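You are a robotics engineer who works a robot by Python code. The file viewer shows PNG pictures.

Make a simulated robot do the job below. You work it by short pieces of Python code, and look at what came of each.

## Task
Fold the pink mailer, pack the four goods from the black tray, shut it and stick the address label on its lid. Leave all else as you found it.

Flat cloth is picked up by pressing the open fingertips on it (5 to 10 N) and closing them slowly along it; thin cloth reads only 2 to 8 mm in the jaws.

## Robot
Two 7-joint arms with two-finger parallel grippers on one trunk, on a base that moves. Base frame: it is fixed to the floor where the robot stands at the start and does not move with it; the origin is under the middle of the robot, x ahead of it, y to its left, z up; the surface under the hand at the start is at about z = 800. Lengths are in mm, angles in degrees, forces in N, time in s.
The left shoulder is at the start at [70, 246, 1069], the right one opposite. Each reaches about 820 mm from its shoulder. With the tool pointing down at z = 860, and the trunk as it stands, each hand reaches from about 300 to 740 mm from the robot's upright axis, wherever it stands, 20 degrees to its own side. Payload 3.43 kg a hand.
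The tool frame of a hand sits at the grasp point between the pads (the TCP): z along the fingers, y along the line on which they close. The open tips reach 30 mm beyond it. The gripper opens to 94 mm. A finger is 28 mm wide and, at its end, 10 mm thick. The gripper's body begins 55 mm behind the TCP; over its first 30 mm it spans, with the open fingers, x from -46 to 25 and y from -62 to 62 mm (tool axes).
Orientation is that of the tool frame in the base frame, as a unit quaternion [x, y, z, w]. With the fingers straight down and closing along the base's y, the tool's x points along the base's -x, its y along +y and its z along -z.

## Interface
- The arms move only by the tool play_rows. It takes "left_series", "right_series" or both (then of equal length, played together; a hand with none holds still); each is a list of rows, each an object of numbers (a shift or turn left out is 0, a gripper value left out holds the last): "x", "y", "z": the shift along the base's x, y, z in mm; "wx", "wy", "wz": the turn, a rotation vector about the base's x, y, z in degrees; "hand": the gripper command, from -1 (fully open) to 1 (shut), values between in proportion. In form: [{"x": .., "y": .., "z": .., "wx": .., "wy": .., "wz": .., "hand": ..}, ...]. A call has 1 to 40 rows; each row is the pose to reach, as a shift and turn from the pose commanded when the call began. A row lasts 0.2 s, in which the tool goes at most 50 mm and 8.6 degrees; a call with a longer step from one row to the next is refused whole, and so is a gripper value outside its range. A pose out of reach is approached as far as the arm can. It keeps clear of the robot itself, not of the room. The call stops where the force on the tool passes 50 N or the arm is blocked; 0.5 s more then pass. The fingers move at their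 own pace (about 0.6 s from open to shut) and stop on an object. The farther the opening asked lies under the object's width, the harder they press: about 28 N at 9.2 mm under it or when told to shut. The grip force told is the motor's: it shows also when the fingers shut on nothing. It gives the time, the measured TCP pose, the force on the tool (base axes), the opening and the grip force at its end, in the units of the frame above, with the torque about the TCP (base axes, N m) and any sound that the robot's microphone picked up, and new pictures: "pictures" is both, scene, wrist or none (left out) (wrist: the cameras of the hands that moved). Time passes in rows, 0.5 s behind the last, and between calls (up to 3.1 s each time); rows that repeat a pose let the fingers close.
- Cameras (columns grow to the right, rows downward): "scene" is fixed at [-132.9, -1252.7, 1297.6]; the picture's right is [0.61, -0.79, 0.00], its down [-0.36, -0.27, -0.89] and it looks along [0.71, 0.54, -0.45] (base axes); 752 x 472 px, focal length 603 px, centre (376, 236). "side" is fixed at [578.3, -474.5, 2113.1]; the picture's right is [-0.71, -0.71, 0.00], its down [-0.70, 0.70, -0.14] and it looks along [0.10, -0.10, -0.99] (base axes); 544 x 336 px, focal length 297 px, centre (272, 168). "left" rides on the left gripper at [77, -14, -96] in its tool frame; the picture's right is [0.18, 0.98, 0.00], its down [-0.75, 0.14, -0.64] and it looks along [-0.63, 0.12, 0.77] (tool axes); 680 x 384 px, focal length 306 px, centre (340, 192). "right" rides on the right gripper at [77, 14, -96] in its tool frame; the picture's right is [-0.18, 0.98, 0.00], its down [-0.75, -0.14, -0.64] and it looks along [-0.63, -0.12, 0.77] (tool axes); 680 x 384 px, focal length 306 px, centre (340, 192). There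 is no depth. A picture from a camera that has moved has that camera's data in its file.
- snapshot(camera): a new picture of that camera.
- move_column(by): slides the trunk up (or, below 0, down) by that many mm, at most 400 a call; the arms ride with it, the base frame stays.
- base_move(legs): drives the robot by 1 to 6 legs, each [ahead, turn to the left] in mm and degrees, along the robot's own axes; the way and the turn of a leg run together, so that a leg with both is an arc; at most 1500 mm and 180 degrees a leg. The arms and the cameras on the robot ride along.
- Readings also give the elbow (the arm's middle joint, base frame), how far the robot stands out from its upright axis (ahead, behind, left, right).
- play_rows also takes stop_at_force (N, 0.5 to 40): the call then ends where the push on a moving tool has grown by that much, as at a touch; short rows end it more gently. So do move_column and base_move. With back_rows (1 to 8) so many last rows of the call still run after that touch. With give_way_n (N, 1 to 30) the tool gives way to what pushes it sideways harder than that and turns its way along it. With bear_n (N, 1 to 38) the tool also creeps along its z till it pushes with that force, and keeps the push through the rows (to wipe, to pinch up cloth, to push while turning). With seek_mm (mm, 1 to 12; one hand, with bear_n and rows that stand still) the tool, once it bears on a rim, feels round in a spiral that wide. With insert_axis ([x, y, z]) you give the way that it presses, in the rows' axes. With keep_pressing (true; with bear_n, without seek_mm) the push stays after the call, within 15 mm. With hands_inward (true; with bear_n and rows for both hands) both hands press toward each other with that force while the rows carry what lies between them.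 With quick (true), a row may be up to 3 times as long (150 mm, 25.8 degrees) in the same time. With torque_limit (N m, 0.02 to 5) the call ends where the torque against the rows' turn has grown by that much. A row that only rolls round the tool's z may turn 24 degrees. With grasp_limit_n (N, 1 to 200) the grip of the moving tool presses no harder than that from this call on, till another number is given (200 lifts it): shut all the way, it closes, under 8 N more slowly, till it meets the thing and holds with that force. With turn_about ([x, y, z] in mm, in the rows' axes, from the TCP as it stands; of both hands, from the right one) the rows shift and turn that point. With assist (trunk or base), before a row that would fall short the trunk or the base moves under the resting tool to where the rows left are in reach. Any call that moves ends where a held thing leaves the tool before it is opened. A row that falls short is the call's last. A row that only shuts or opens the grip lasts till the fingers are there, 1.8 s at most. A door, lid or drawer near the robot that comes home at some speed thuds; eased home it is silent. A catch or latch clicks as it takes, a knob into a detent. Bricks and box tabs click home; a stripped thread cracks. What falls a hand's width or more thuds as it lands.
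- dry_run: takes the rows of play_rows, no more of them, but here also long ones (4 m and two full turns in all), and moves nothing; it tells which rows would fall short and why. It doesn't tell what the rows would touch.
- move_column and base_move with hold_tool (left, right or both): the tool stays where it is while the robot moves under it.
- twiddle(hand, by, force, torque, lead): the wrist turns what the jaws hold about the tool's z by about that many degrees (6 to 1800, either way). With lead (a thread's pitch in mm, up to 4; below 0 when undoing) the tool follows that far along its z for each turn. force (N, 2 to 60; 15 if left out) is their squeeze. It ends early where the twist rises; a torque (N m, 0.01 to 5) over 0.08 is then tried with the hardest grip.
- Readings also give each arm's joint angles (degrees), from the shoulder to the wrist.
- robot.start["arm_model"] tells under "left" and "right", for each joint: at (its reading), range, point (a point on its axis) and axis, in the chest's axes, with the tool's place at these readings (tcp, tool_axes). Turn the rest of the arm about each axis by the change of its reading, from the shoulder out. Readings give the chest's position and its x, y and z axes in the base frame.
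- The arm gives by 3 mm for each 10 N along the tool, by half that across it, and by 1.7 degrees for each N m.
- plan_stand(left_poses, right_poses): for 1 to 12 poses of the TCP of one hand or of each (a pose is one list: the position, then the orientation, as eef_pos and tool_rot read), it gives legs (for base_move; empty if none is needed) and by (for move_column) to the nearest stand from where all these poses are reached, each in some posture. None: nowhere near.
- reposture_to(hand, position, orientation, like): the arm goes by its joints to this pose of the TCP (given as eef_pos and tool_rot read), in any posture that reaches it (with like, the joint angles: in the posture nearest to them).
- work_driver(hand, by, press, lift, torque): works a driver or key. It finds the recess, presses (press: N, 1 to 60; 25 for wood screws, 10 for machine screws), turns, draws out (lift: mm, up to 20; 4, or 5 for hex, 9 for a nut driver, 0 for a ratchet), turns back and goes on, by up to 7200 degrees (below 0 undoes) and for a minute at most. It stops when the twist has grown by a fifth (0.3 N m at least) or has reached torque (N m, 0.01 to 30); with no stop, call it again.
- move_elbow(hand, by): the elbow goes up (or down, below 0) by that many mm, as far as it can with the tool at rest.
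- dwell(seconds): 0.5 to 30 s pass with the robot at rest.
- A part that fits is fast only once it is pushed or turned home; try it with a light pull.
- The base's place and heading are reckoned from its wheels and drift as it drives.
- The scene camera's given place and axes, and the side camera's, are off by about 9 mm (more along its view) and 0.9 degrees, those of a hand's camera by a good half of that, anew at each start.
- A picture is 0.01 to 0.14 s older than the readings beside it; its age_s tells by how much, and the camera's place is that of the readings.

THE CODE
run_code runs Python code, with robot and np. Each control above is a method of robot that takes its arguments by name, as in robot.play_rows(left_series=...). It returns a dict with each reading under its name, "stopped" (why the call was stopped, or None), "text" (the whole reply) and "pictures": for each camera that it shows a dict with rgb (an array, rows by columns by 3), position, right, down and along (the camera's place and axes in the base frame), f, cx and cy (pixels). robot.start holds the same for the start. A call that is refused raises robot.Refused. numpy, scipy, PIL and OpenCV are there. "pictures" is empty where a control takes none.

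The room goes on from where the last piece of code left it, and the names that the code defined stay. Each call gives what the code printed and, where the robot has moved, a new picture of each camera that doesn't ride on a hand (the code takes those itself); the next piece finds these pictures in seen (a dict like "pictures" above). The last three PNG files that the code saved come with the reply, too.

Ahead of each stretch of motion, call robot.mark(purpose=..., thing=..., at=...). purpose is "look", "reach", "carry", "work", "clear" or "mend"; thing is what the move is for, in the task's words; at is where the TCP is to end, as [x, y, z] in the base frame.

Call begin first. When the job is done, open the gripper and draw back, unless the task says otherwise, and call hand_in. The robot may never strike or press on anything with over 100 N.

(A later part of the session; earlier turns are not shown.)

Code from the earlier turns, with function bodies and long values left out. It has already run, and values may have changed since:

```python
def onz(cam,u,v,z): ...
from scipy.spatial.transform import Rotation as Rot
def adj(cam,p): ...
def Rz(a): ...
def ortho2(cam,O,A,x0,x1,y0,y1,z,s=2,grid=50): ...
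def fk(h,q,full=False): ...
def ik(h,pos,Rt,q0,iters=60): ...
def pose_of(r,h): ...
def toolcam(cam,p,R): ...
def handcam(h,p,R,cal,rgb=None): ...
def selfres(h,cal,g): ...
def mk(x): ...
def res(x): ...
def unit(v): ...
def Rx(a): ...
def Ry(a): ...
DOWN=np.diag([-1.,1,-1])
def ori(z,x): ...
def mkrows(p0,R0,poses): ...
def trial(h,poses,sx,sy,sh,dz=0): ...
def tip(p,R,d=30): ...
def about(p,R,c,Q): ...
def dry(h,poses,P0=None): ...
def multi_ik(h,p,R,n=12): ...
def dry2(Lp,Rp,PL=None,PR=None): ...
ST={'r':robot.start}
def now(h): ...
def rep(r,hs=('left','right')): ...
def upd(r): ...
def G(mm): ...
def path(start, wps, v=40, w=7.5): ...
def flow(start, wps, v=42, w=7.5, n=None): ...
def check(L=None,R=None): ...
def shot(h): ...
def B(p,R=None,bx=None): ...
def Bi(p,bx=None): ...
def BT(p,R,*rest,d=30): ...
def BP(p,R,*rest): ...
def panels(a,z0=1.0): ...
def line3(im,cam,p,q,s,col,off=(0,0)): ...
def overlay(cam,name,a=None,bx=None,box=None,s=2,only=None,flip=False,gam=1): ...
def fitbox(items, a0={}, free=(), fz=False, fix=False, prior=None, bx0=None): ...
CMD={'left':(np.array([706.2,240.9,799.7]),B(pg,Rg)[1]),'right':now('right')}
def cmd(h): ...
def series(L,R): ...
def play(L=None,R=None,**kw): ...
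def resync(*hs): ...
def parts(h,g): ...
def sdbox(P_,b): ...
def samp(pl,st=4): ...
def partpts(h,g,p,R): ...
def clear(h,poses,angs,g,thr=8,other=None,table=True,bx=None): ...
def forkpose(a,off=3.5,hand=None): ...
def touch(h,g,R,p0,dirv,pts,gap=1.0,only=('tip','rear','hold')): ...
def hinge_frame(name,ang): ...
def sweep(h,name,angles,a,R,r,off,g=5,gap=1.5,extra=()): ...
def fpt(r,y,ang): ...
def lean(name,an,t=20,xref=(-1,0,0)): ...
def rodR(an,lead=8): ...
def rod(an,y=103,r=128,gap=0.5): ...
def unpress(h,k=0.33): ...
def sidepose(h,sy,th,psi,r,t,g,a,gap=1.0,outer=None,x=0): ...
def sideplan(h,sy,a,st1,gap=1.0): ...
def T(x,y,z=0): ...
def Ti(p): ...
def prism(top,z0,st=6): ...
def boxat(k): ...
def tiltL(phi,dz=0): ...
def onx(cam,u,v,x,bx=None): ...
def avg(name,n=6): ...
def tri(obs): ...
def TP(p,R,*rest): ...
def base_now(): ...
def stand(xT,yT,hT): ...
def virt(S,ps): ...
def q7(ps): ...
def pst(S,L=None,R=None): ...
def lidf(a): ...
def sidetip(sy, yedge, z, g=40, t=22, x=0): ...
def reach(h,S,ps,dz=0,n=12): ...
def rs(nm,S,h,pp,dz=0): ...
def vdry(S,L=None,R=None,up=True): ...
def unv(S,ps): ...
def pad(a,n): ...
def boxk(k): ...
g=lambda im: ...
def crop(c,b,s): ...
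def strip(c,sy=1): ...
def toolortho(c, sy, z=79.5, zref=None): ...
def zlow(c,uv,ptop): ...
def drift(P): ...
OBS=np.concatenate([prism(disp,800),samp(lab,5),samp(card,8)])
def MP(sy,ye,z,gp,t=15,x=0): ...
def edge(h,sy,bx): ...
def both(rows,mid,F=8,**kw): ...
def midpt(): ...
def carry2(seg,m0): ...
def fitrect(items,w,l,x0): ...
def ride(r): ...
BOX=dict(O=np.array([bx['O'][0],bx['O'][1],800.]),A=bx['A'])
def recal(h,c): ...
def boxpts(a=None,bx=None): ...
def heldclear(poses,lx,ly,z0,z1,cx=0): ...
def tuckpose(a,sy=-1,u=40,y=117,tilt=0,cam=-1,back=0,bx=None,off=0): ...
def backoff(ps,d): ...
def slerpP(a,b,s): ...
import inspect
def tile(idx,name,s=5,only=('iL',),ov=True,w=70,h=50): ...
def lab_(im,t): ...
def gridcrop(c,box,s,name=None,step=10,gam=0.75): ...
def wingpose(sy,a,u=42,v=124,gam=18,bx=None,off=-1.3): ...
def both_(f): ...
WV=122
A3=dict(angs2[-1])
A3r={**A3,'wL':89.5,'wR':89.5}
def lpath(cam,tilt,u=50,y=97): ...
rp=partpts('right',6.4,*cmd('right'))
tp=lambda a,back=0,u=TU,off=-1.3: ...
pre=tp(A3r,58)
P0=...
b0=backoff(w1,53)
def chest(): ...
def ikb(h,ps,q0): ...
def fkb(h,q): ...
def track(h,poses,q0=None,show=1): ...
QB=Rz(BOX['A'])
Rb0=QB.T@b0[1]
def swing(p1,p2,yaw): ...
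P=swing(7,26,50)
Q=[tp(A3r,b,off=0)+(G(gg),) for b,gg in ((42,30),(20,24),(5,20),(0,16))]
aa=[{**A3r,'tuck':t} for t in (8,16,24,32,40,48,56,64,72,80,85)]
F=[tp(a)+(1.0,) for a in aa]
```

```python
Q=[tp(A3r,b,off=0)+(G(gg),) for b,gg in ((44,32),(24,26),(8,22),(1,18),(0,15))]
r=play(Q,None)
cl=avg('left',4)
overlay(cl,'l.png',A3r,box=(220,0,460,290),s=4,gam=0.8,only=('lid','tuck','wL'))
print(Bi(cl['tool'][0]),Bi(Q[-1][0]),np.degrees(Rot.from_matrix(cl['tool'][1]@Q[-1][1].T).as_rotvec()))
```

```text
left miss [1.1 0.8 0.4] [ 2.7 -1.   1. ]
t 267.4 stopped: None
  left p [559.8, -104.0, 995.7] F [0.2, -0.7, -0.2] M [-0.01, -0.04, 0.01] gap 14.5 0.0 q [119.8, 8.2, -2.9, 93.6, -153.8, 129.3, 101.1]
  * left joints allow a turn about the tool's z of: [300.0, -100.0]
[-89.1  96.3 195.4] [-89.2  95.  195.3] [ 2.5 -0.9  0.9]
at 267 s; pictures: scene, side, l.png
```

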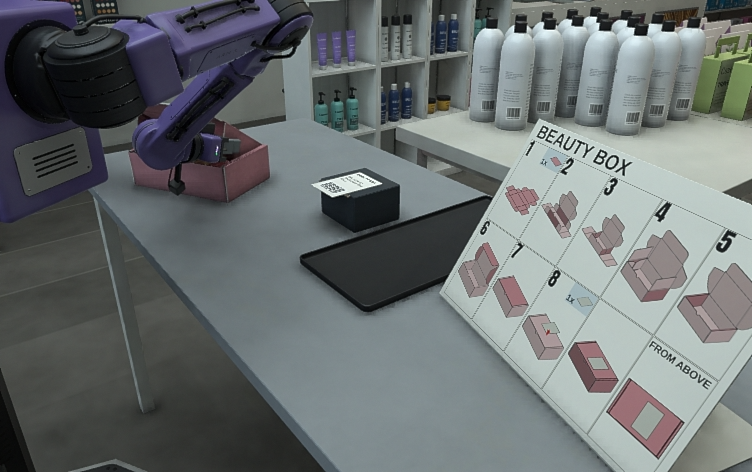

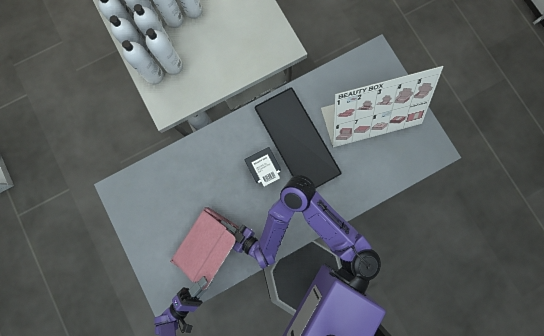

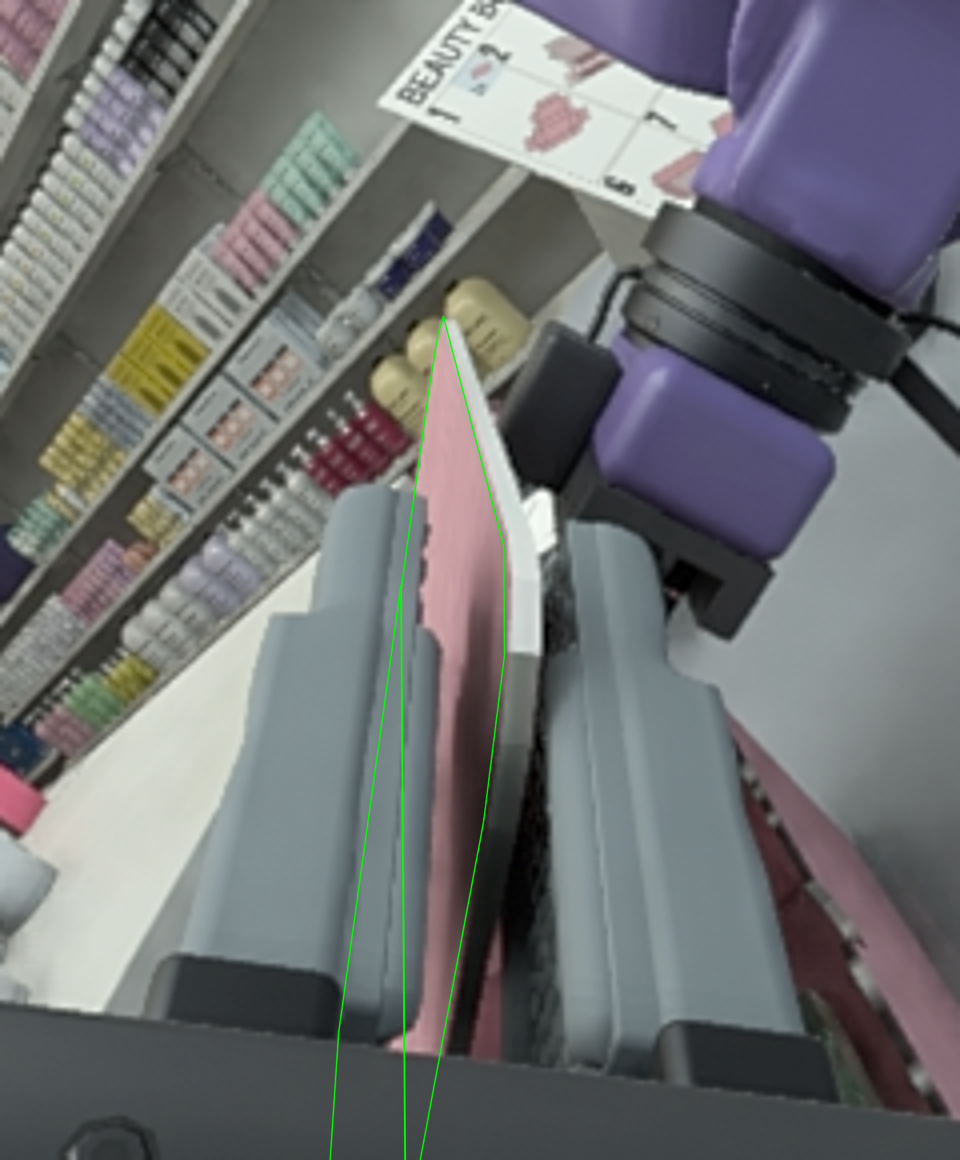

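```python
Rm=Rot.from_matrix([now('left')[1],cl['tool'][1]]).mean().as_matrix()
CMD['left']=((now('left')[0]+cl['tool'][0])/2*0.7+cmd('left')[0]*0.3,Rm)
A4={**A3r,'lid':A3r['lid']+0.7}
ps=tp(A4)
r=play([ps+(G(13),),ps+(1.0,)],None)
cl=avg('left',3)
overlay(cl,'l.png',A4,box=(220,0,460,290),s=3,gam=0.8,only=('lid','tuck','wL'))
print(Bi(cl['tool'][0]),Bi(ps[0]),np.degrees(Rot.from_matrix(cl['tool'][1]@ps[1].T).as_rotvec()))
print(ST['r']['right_force'],ST['r']['right_moment'])
# V-block geometry
TH=2.6
def vblock(a,gap,lean=0,y=0,cf=0.0,cr=0.0):
    # tool pointing down (leaned about y), front pad edge on the flap's outer face, rear pad edge on the lid's top
    H,ev,en=lidf(a); th=np.radians(a['tuck']); d=ev*np.cos(th)+en*np.sin(th); n=en*np.cos(th)-ev*np.sin(th)
    E=H+ev*155; R=Ry(lean)@Rz(90)@DOWN; e=Ry(lean)@np.array([1.,0,0])
    f0=E-n*(TH+cf); r0=H-en*(TH+cr)
    u,v=np.linalg.solve(np.array([d[[0,2]],-ev[[0,2]]]).T,(r0-f0-e*gap)[[0,2]])
    c=f0+d*u+e*gap/2+[0,y,0]; tipo=f0+d*73
    return B(c-R[:,2]*30,R)+(G(gap),),(round(u,1),round(v,1),np.round(c[[0,2]],1),np.round(tipo[[0,2]],1))
for t,th in ((146.5,85),(148,92),(150,98),(152,103),(155,103),(158,102),(161,100)):
    a={**A4,'lid':t-A4['back'],'tuck':th}; print(t,th,vblock(a,84)[1])
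```

```text
left miss [2.4 1.8 0.1] [0.4 0.2 0.5]
t 268.0 stopped: None
  left p [560.4, -103.2, 994.4] F [0.4, 2.5, -0.5] M [0.2, 0.05, 0.31] gap 6.6 28.3 q [118.4, 9.3, -1.6, 92.5, -155.2, 130.6, 100.8]
  * left joints allow a turn about the tool's z of: [300.0, -90.0]
[-89.   97.  192.8] [-89.9  95.  194.3] [0.5 0.1 0.3]
[-0.5, -0.7, 1.6] [-0.1, 0.11, 0.01]
146.5 85 (np.float64(44.2), np.float64(91.4), array([-34.8, 131.6]), array([-94.7, 109. ]))
148 92 (np.float64(41.8), np.float64(84.9), array([-30.6, 126.1]), array([-88.2,  99.2]))
150 98 (np.float64(39.4), np.float64(79.3), array([-27.4, 120.9]), array([-82. ,  89.7]))
152 103 (np.float64(37.2), np.float64(75.0), array([-25. , 116.4]), array([-76.3,  81.9]))
155 103 (np.float64(33.2), np.float64(73.9), array([-25.9, 112.5]), array([-76.2,  73.6]))
158 102 (np.float64(29.0), np.float64(73.6), array([-27.3, 108.9]), array([-77. ,  65.6]))
161 100 (np.float64(24.7), np.float64(73.9), array([-29. , 105.4]), array([-78.6,  57.7]))
at 268 s; pictures: scene, side, l.png
```

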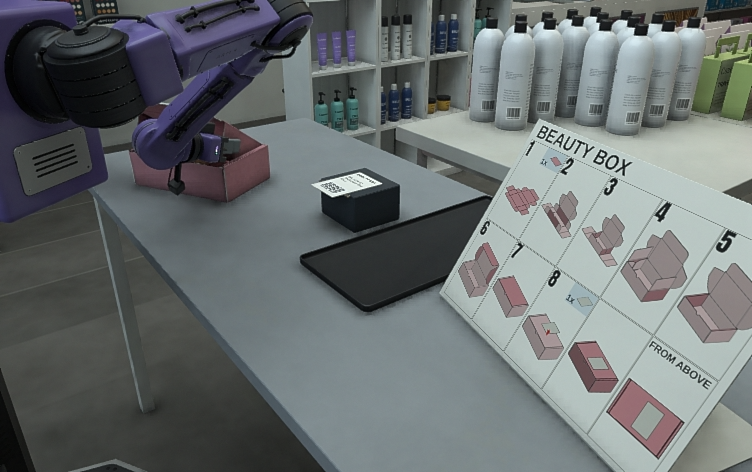

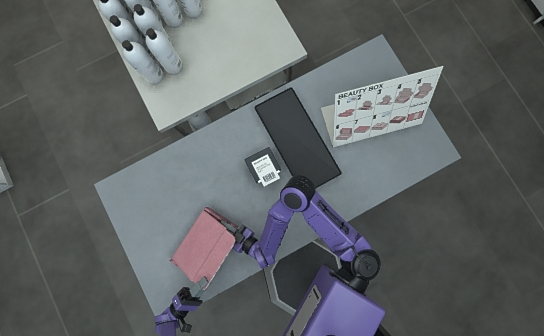

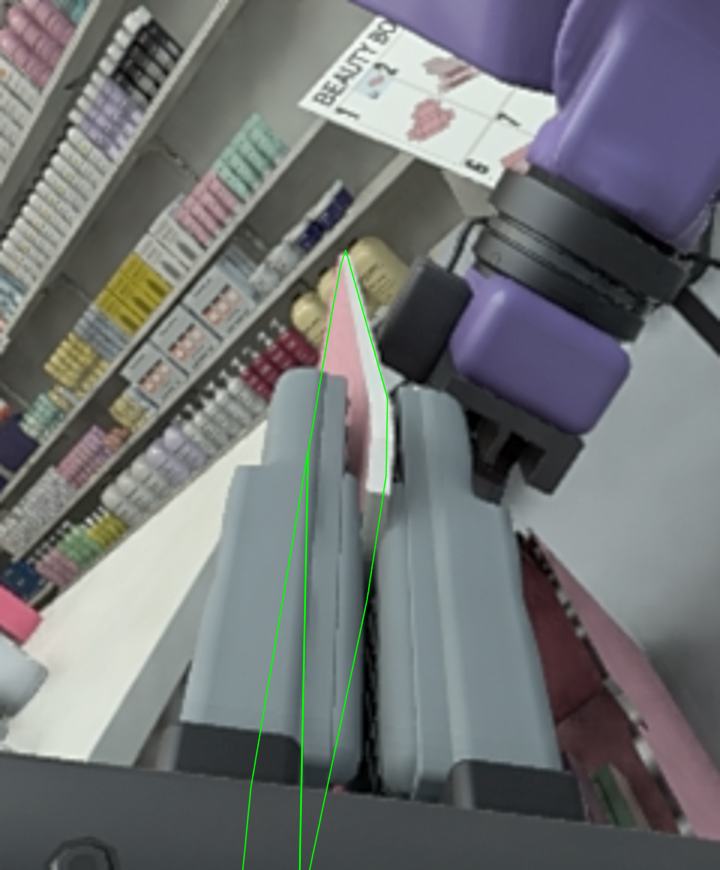

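```python
def vpinch(a,u,v,y=0,cf=0.0,cr=0.0):
    # fingertip edges on the flap (u) and on the lid (v): pose, gap, lean
    H,ev,en=lidf(a); th=np.radians(a['tuck']); d=ev*np.cos(th)+en*np.sin(th); n=en*np.cos(th)-ev*np.sin(th)
    f=H+ev*155+d*u-n*(TH+cf); r_=H+ev*v-en*(TH+cr); gap=np.linalg.norm(r_-f); e=(r_-f)/gap; lean=-np.degrees(np.arctan2(e[2],e[0]))
    R=Ry(lean)@Rz(90)@DOWN; c=(f+r_)/2+[0,y,0]
    return B(c-R[:,2]*30,R),gap,lean,f,H+ev*155+d*73-n*TH
for t,th in ((146.5,86),(146.5,95),(146.5,103),(152,103),(156,103)):
    a={**A4,'lid':t-A4['back'],'tuck':th}; ps,gap,lean,f,tpp=vpinch(a,54,97); print(t,th,np.round(Bi(ps[0]),1),round(gap,1),round(lean,1),np.round(f,1),np.round(tpp,1))
A5={**A4,'tuck':86}
VB0,gap0,lean0,_,_=vpinch(A5,54,97)
wr=cmd('right'); w1r=wingpose(-1,A3r,v=WV); b0r=backoff(w1r,53); Rb0r=QB.T@b0r[1]
PR0=[slerpP(wr,w1r,0.3)+(G(18),),slerpP(wr,w1r,0.8)+(G(20),),backoff(w1r,8)+(G(20),),backoff(w1r,26)+(G(20),),backoff(w1r,46)+(G(22),)]
PR=PR0+flow(PR0[-1],[BP((-95,-144,122),Ry(7)@Rb0r,G(26)),BP((-92,-178,135),Ry(28)@Rb0r,G(40)),BP((-70,-165,215),Rz(25)@Ry(-18)@DOWN,G(70)),BP((-48,-60,235),Ry(-10)@Rz(70)@DOWN,G(94)),backoff(VB0,30)+(G(94),)],v=40,w=7.8)
ths=[3,8,15,22,29,36,43,50,57,64,71,77,82,85,86]
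k0=8
aaL=[A4]*k0+[{**A4,'tuck':t} for t in ths]; aaL+=[aaL[-1]]*(len(PR)-len(aaL))
PL=[tp(a)+(1.0,) for a in aaL]
print(len(PR)); check(PL,PR)
gR=[12,18,20,20,20]+[94*(1-p[2])/2 for p in PR[5:]]
clear('right',PR[5:],aaL[4:-1],gR[5:],thr=18,other=[np.r_[partpts('left',6.4,p[0],p[1]),[drift(o) for o in OBS[::50]]] if False else partpts('left',6.4,p[0],p[1]) for p in PL[5:]])
_=track('right',PR,show=3)
for p in PR: print(np.round(Bi(p[0])),end=' ')
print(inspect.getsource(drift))
```

```text
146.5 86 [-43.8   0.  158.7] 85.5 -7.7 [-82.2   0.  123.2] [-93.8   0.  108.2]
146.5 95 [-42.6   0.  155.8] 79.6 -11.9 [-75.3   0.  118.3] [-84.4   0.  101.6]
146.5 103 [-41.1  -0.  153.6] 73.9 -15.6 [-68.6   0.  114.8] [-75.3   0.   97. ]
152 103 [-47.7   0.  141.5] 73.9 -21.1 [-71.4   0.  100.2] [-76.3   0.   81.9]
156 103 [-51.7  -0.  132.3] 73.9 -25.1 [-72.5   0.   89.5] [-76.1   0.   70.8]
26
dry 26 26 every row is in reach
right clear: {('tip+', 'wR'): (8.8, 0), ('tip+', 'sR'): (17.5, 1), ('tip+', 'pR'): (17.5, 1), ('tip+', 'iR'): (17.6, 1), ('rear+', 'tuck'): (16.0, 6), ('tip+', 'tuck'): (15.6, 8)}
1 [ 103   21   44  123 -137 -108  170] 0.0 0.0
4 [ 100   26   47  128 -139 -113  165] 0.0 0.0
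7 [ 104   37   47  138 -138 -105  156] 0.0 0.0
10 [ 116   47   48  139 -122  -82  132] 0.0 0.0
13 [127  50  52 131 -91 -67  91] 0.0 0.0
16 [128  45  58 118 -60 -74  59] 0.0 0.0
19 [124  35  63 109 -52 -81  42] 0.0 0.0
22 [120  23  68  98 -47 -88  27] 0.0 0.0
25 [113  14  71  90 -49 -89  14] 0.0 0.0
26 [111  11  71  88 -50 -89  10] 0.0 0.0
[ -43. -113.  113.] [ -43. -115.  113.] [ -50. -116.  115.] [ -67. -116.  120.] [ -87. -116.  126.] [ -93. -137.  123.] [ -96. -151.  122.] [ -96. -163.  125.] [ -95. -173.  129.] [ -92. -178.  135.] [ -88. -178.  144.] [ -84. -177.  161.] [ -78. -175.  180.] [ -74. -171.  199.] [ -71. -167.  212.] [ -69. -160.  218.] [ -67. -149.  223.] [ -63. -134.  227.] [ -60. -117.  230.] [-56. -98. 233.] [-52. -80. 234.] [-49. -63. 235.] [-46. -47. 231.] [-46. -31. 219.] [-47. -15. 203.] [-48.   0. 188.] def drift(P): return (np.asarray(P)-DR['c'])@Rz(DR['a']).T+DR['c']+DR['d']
at 268 s; pictures: scene, side
```

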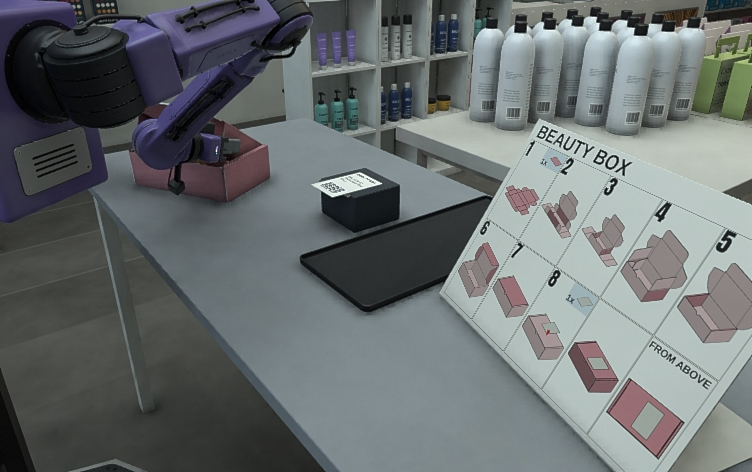

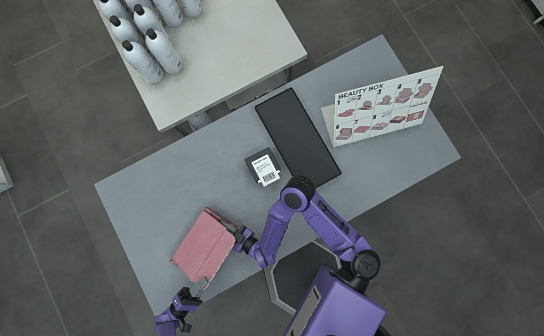

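```python
OBSd=drift(OBS)
clear('right',PR,None,gR,thr=30,other=OBSd)
robot.mark(purpose='work',thing='pink mailer: fold the tuck flap',at=[float(x) for x in PL[-1][0]])
r=play(PL,PR)
cl=avg('left',4); cr=avg('right',4)
overlay(cl,'l.png',A5,s=2,gam=0.7,only=('lid','tuck','wL','pL','front','sL')); overlay(cr,'r.png',A5,s=2,gam=0.8,only=('lid','tuck','wR','pR','front','back'))
print(Bi(cl['tool'][0]),Bi(PL[-1][0]),Bi(cr['tool'][0]),Bi(PR[-1][0]))
print(QB.T@np.array(r['left_force']),np.round(QB.T@np.array(r['left_moment'])*1000))
```

```text
right clear: {}
left miss [0.8 0.2 0.3] [-0.3  0.4  0. ]
right miss [-0.8  0.8  0.9] [-0.3 -0.  -0.1]
t 273.8 stopped: None
  left p [568.5, -102.7, 924.3] F [0.3, -0.5, 0.1] M [-0.26, 0.2, -0.02] gap 6.6 28.3 q [116.5, 19.9, 7.8, 92.0, -151.6, 91.3, 40.8]
  right p [618.1, -188.3, 989.3] F [0.8, 0.6, 0.4] M [0.0, 0.0, -0.02] gap 93.5 0.0 q [112.0, 10.4, 69.6, 87.7, -49.0, -87.8, 9.2]
  * left joints allow a turn about the tool's z of: [220.0, -170.0]
  * right joints allow a turn about the tool's z of: [200.0, -200.0]
[-78.   94.4 122.1] [-80.  95. 124.] [-47.2   2.  188.2] [-47.8   0.  188.4]
[ 0.2 -0.6  0.1] [-213.  250.  -20.]
at 274 s; pictures: scene, side, l.png, r.png
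```

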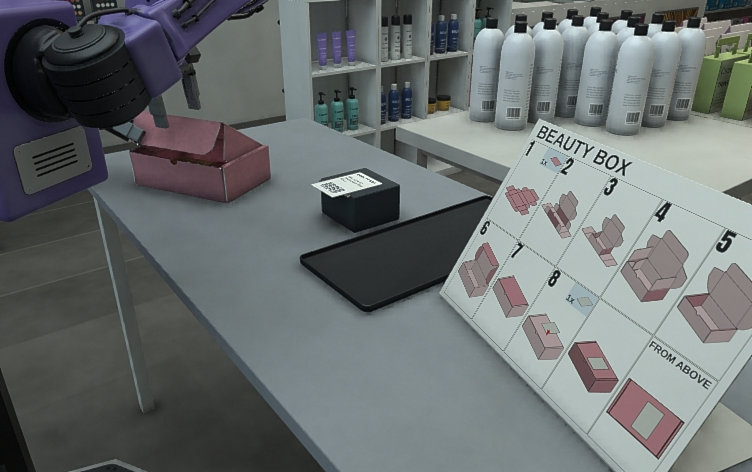

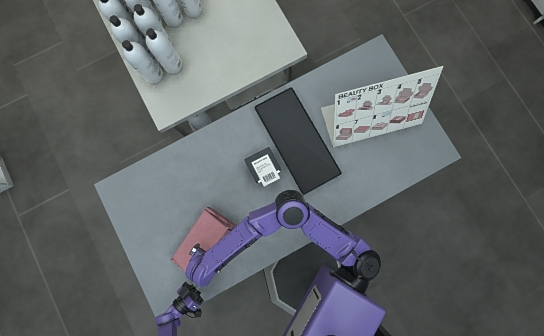

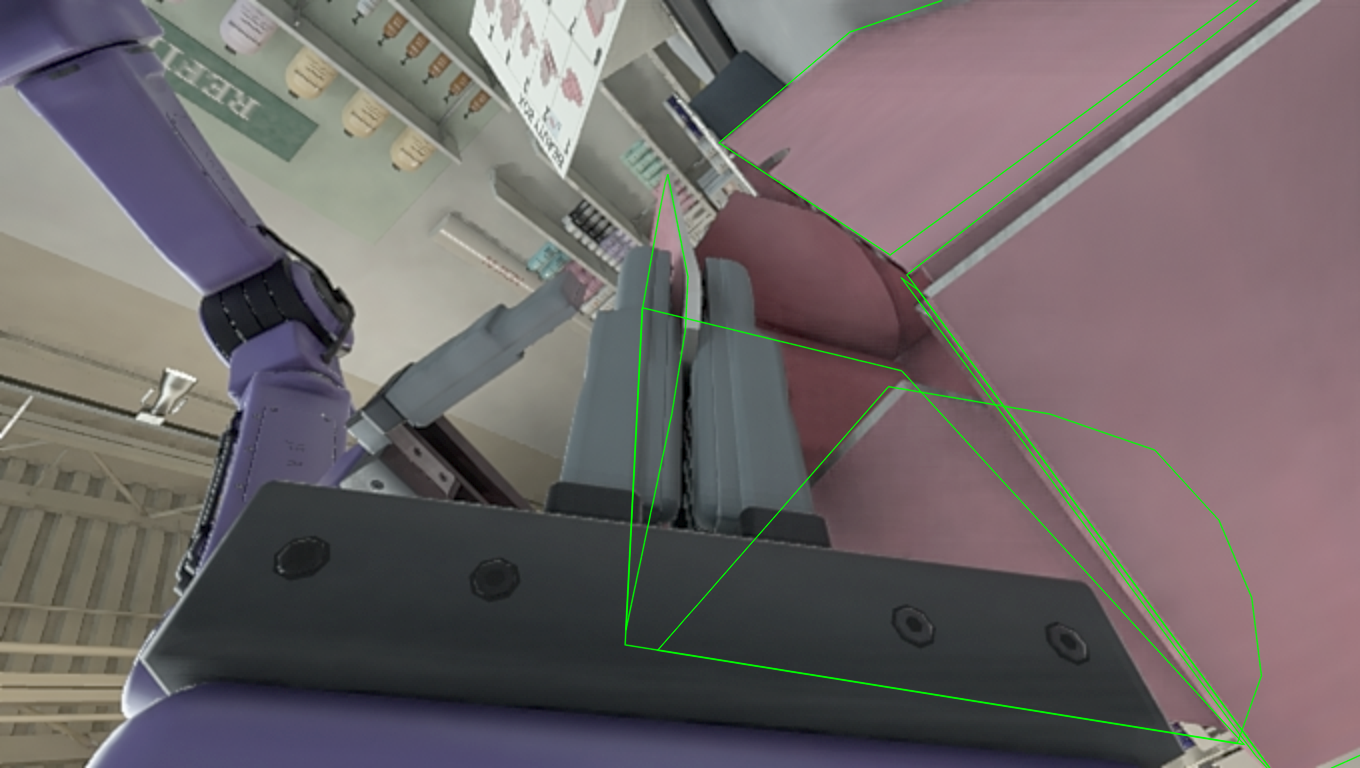

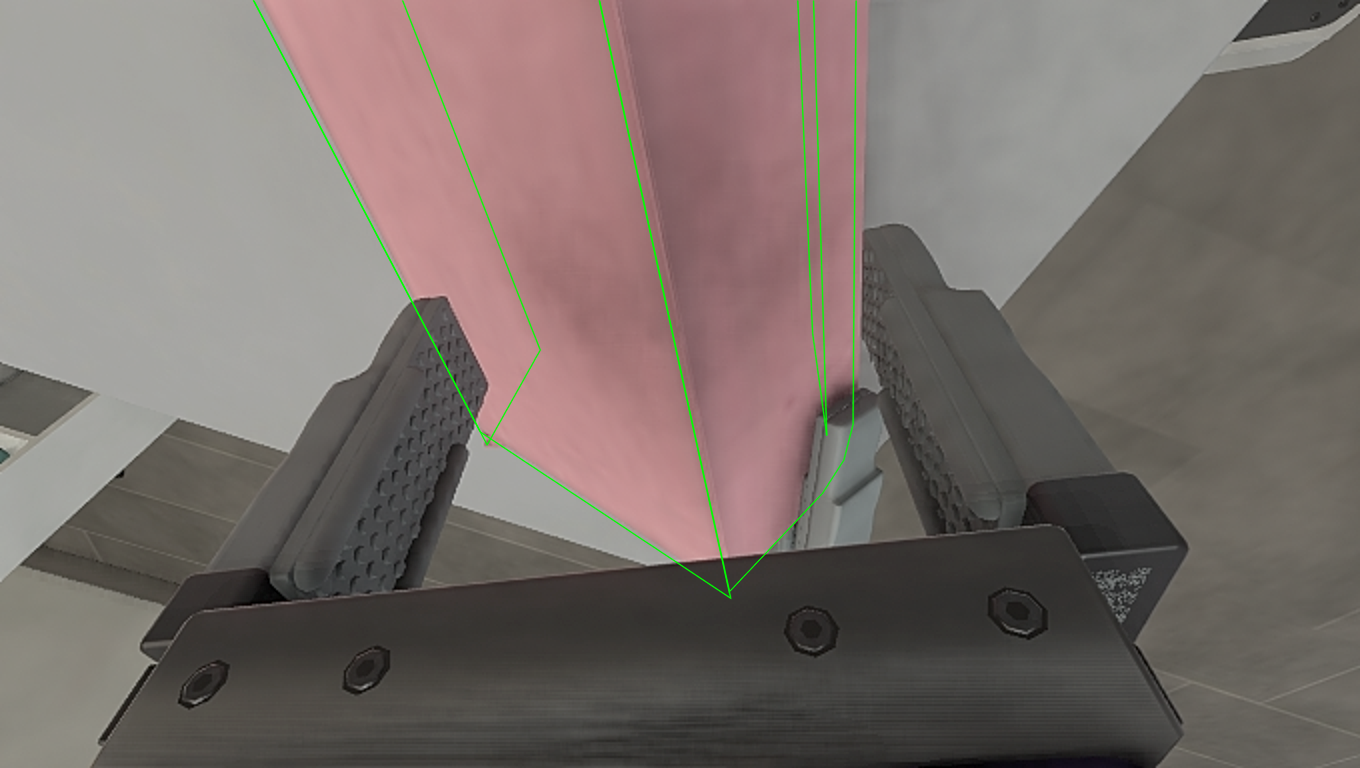

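```python
R1=[backoff(VB0,d)+(G(94),) for d in (21,10,2,0,0)]+[VB0+(G(83),)]
robot.mark(purpose='reach',thing='pink mailer: lid and tuck flap',at=[float(x) for x in VB0[0]])
r=play(None,R1)
cl=avg('left',3); cr=avg('right',3)
overlay(cl,'l.png',A5,box=(150,40,520,290),s=3,gam=0.7,only=('lid','tuck','front')); overlay(cr,'r.png',A5,s=2,gam=0.8,only=('lid','tuck','front'))
print(Bi(cl['tool'][0]),Bi(cr['tool'][0]),Bi(VB0[0]))
for h in ('left','right'): print(h,QB.T@np.array(r[h+'_force']),np.round(QB.T@np.array(r[h+'_moment'])*1000))
```

```text
right miss [-1.7  1.   1.1] [-0.3  0.1 -0.1]
t 275.4 stopped: None
  right p [621.1, -187.3, 959.8] F [-1.3, -0.4, 0.1] M [0.02, 0.08, 0.02] gap 83.8 0.4 q [108.9, 10.0, 68.4, 87.1, -52.5, -85.2, 8.6]
  * right joints allow a turn about the tool's z of: [200.0, -200.0]
[-77.8  94.4 122.3] [-45.2   1.9 158.8] [-43.8  -0.  158.7]
left [ 1.4 -0.3 -0.3] [-250.  217.   60.]
right [-1.4 -0.1  0.1] [36. 74. 20.]
at 275 s; pictures: scene, side, l.png, r.png
```

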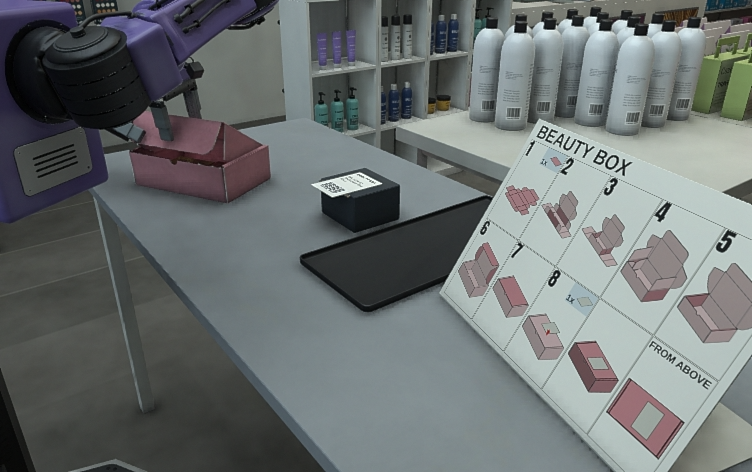

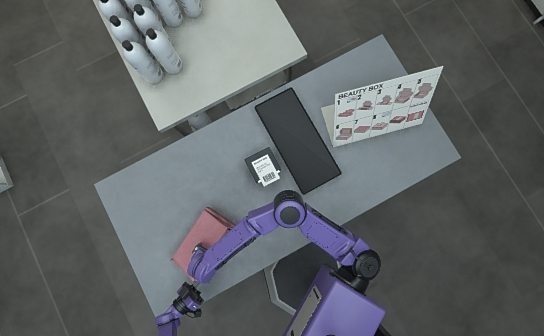

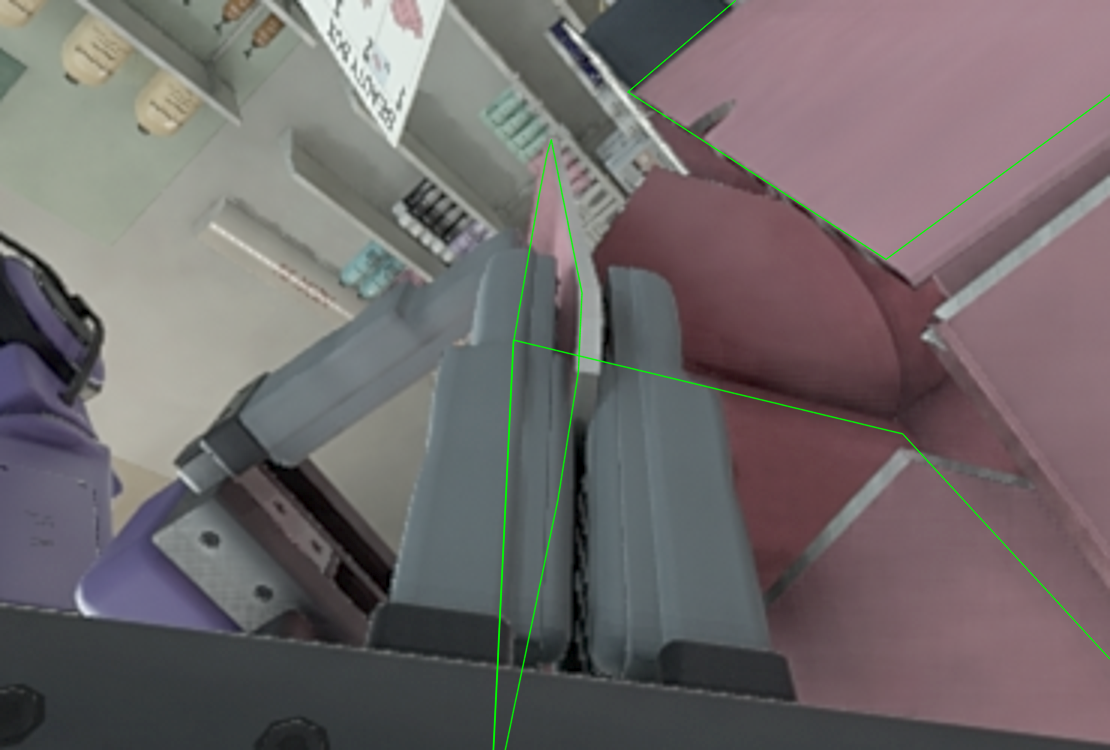

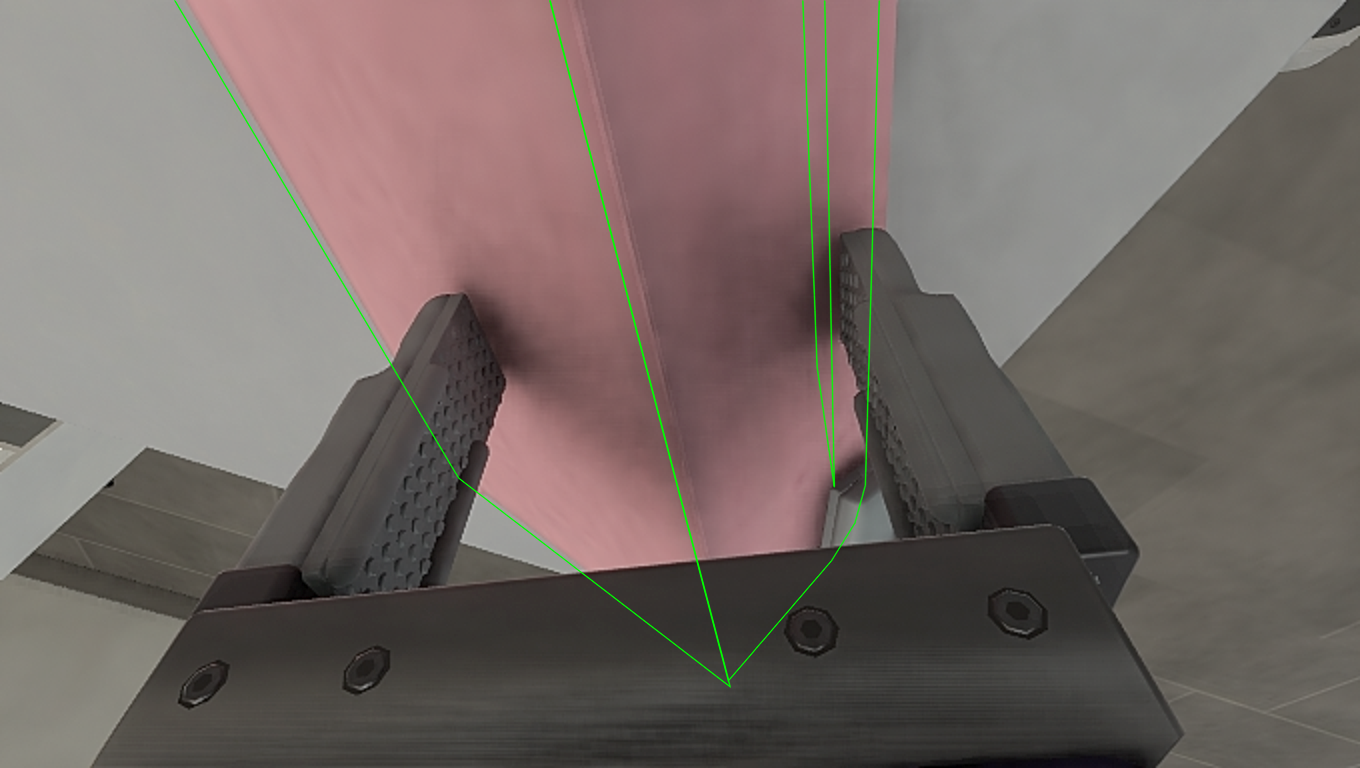

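```python
DV=QB@np.array([-1.0,0,-1.0])
r=play(None,[(VB0[0]+DV,VB0[1],G(79))])
for h in ('left','right'): print(h,QB.T@np.array(r[h+'_force']),np.round(QB.T@np.array(r[h+'_moment'])*1000))
cr=avg('right',3); overlay(cr,'r.png',A5,s=2,gam=0.8,only=('lid','tuck','front'))
```

```text
right miss [-1.5  1.4  3.7] [-0.2  0.2  0. ]
t 276.1 stopped: None
  right p [620.4, -187.1, 961.4] F [-0.1, 0.9, 1.8] M [0.05, -0.01, 0.02] gap 79.7 2.0 q [109.0, 10.0, 68.4, 87.3, -52.5, -85.2, 8.7]
  * right joints allow a turn about the tool's z of: [200.0, -200.0]
left [ 1.1 -0.4  0.7] [-236.   91.  140.]
right [0.1 0.9 1.8] [ 47. -20.  20.]
at 276 s; pictures: scene, side, r.png
```

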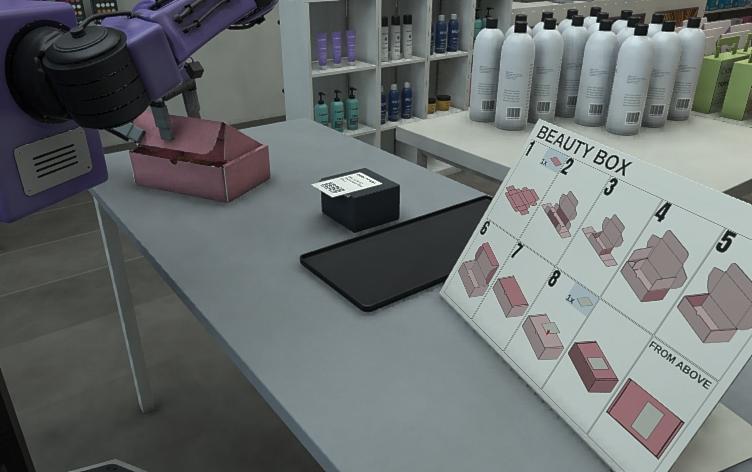

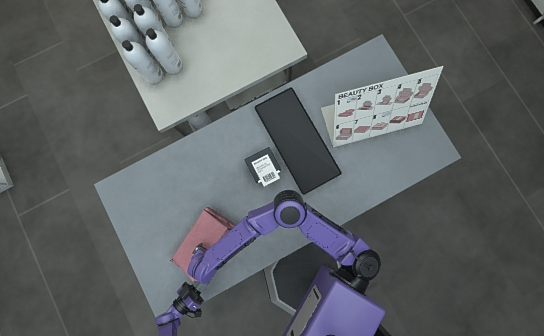

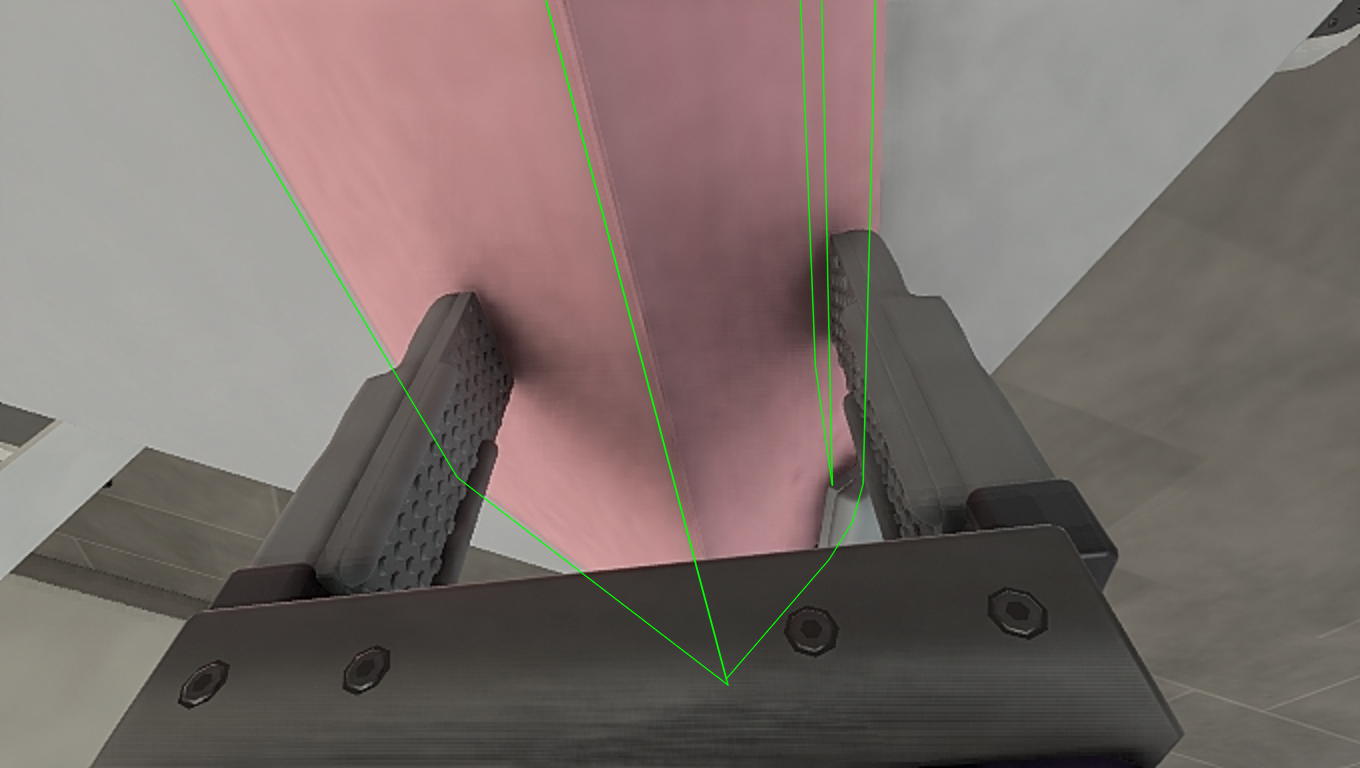

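```python
L1=[tp(A5,0,off=-2.3)+(G(11),),tp(A5,2,off=-3.3)+(G(12.5),),tp(A5,14,off=-3.5)+(G(12.5),),tp(A5,36,off=-3.5)+(G(12.5),)]
pv=tp(A5,62,off=-3.5); L1+=[backoff(pv,-6)+(G(40),),(pv[0]+[0,0,0],pv[1],G(70))]
check(L1,None)
robot.mark(purpose='clear',thing='tuck flap of the pink mailer',at=[float(x) for x in L1[-1][0]])
r=play(L1,[(VB0[0]+DV,VB0[1],G(75.8))])
for h in ('left','right'): print(h,QB.T@np.array(r[h+'_force']),np.round(QB.T@np.array(r[h+'_moment'])*1000))
cl=avg('left',4); cr=avg('right',3)
overlay(cl,'l.png',A5,s=2,gam=0.7,only=('lid','tuck','front','wL','sL')); overlay(cr,'r.png',A5,s=2,gam=0.8,only=('lid','tuck','front'))
print(Bi(cl['tool'][0]),Bi(L1[-1][0]),Bi(cr['tool'][0]),Bi(cl['position']))
```

```text
dry 6 0 every row is in reach
left miss [  1.1 -13.8  -1.9] [0.2 0.3 0.1]
right miss [-1.7  1.7  3.4] [-0.2  0.1 -0.1]
t 277.9 stopped: stopped in row 6 (right hand): the held thing left the tool; the commanded pose is now the measured one
  left p [564.2, -56.4, 936.2] F [0.8, 0.6, 0.2] M [0.02, -0.01, 0.02] gap 70.2 0.2 q [118.7, 22.7, 3.4, 89.7, -157.5, 98.1, 39.5]
  right p [620.2, -186.8, 961.1] F [-0.8, 0.2, 0.7] M [-0.02, 0.03, 0.02] gap 75.8 0.1 q [108.9, 9.9, 68.4, 87.1, -52.5, -85.1, 8.7]
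  * left joints allow a turn about the tool's z of: [220.0, -180.0]
  * right joints allow a turn about the tool's z of: [200.0, -200.0]
  * stopped in row 6 (right hand): the held thing left the tool; the commanded pose is now the measured one
left [0.9 0.4 0.2] [ 17. -14.  20.]
right [-0.7  0.4  0.7] [-13.  34.  20.]
[-72.3 141.8 134.8] [-71.9 154.9 138.1] [-46.2   1.4 159.6] [-114.   254.8  104. ]
at 278 s; pictures: scene, side, l.png, r.png
```

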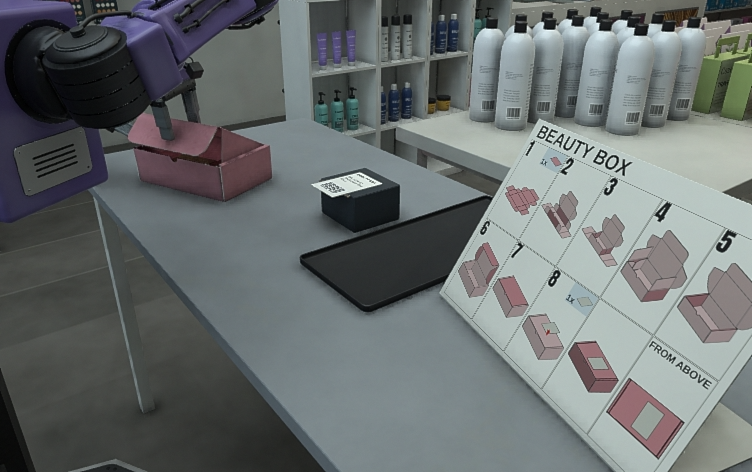

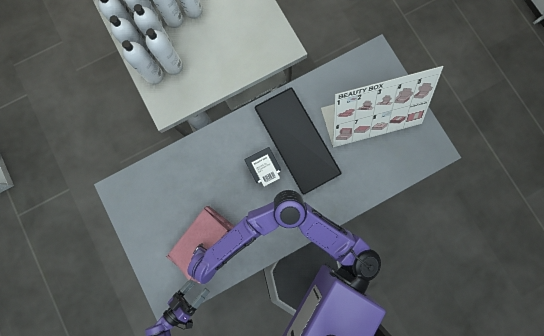

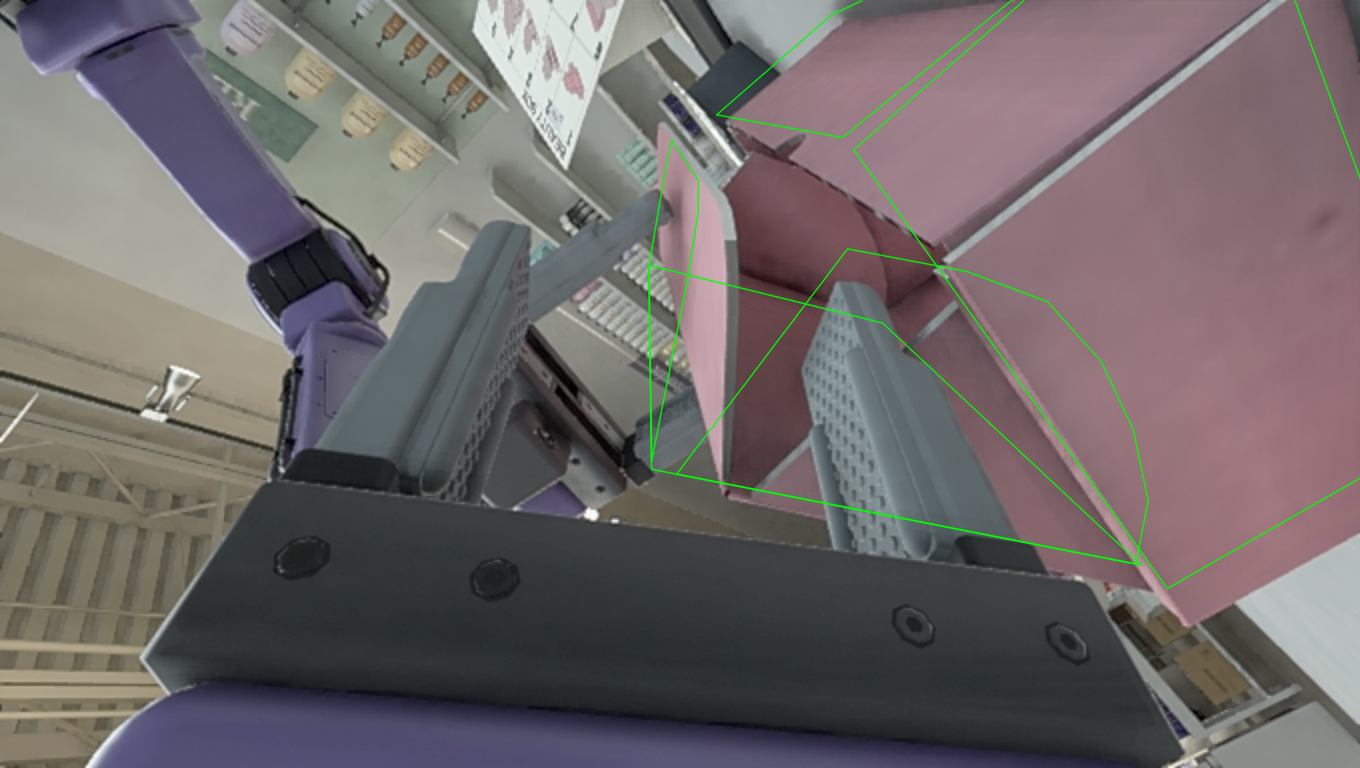

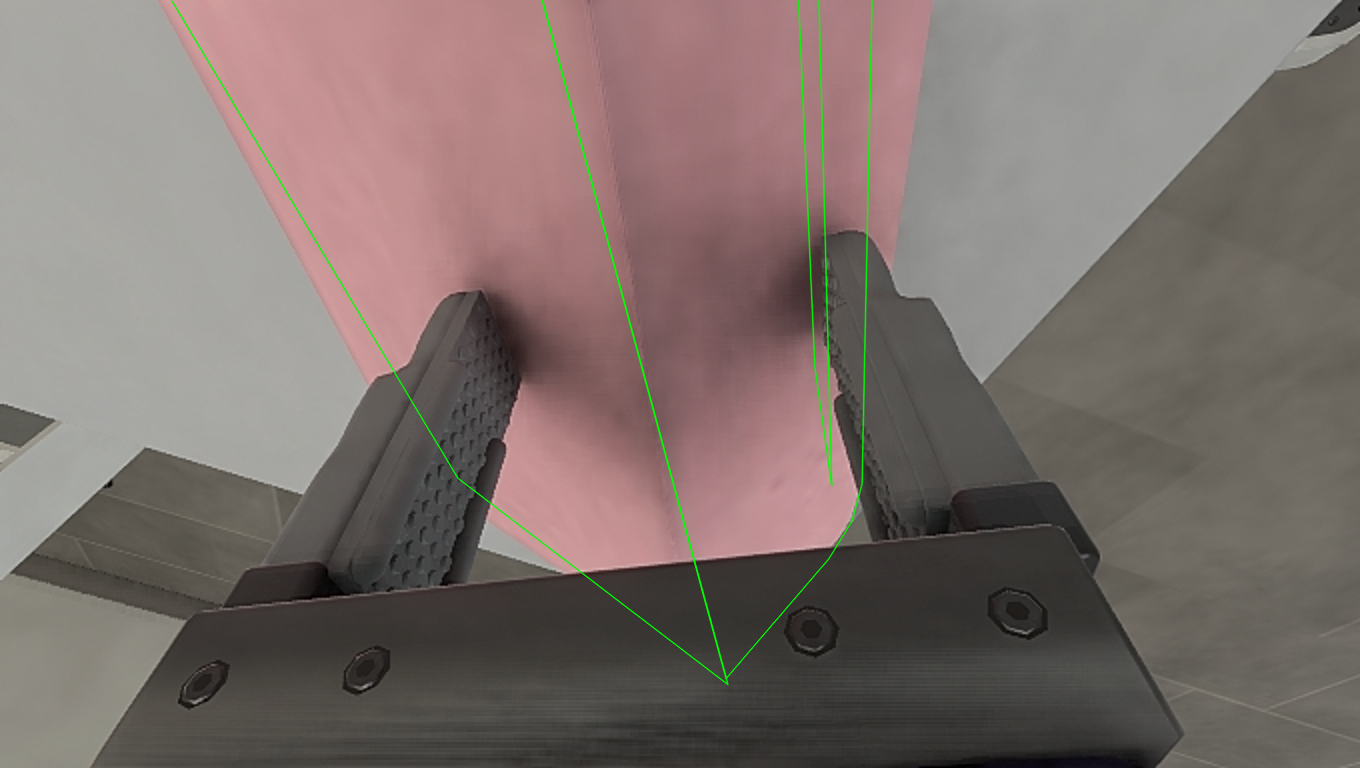

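```python
cl=avg('left',6); cr=avg('right',6); cs=avg('scene',6)
gridcrop(cl,(310,0,520,270),5,'l.png'); gridcrop(cs,(110,85,290,215),7,'s.png')
print(Bi(now('left')[0]),Bi(cl['tool'][0]),Bi(now('right')[0]),Bi(cr['tool'][0]))
```

```text
[-73.7 141.2 136.2] [-72.3 141.8 134.8] [-46.1   2.  161.1] [-46.2   1.4 159.6]
at 278 s; pictures: l.png, s.png
```

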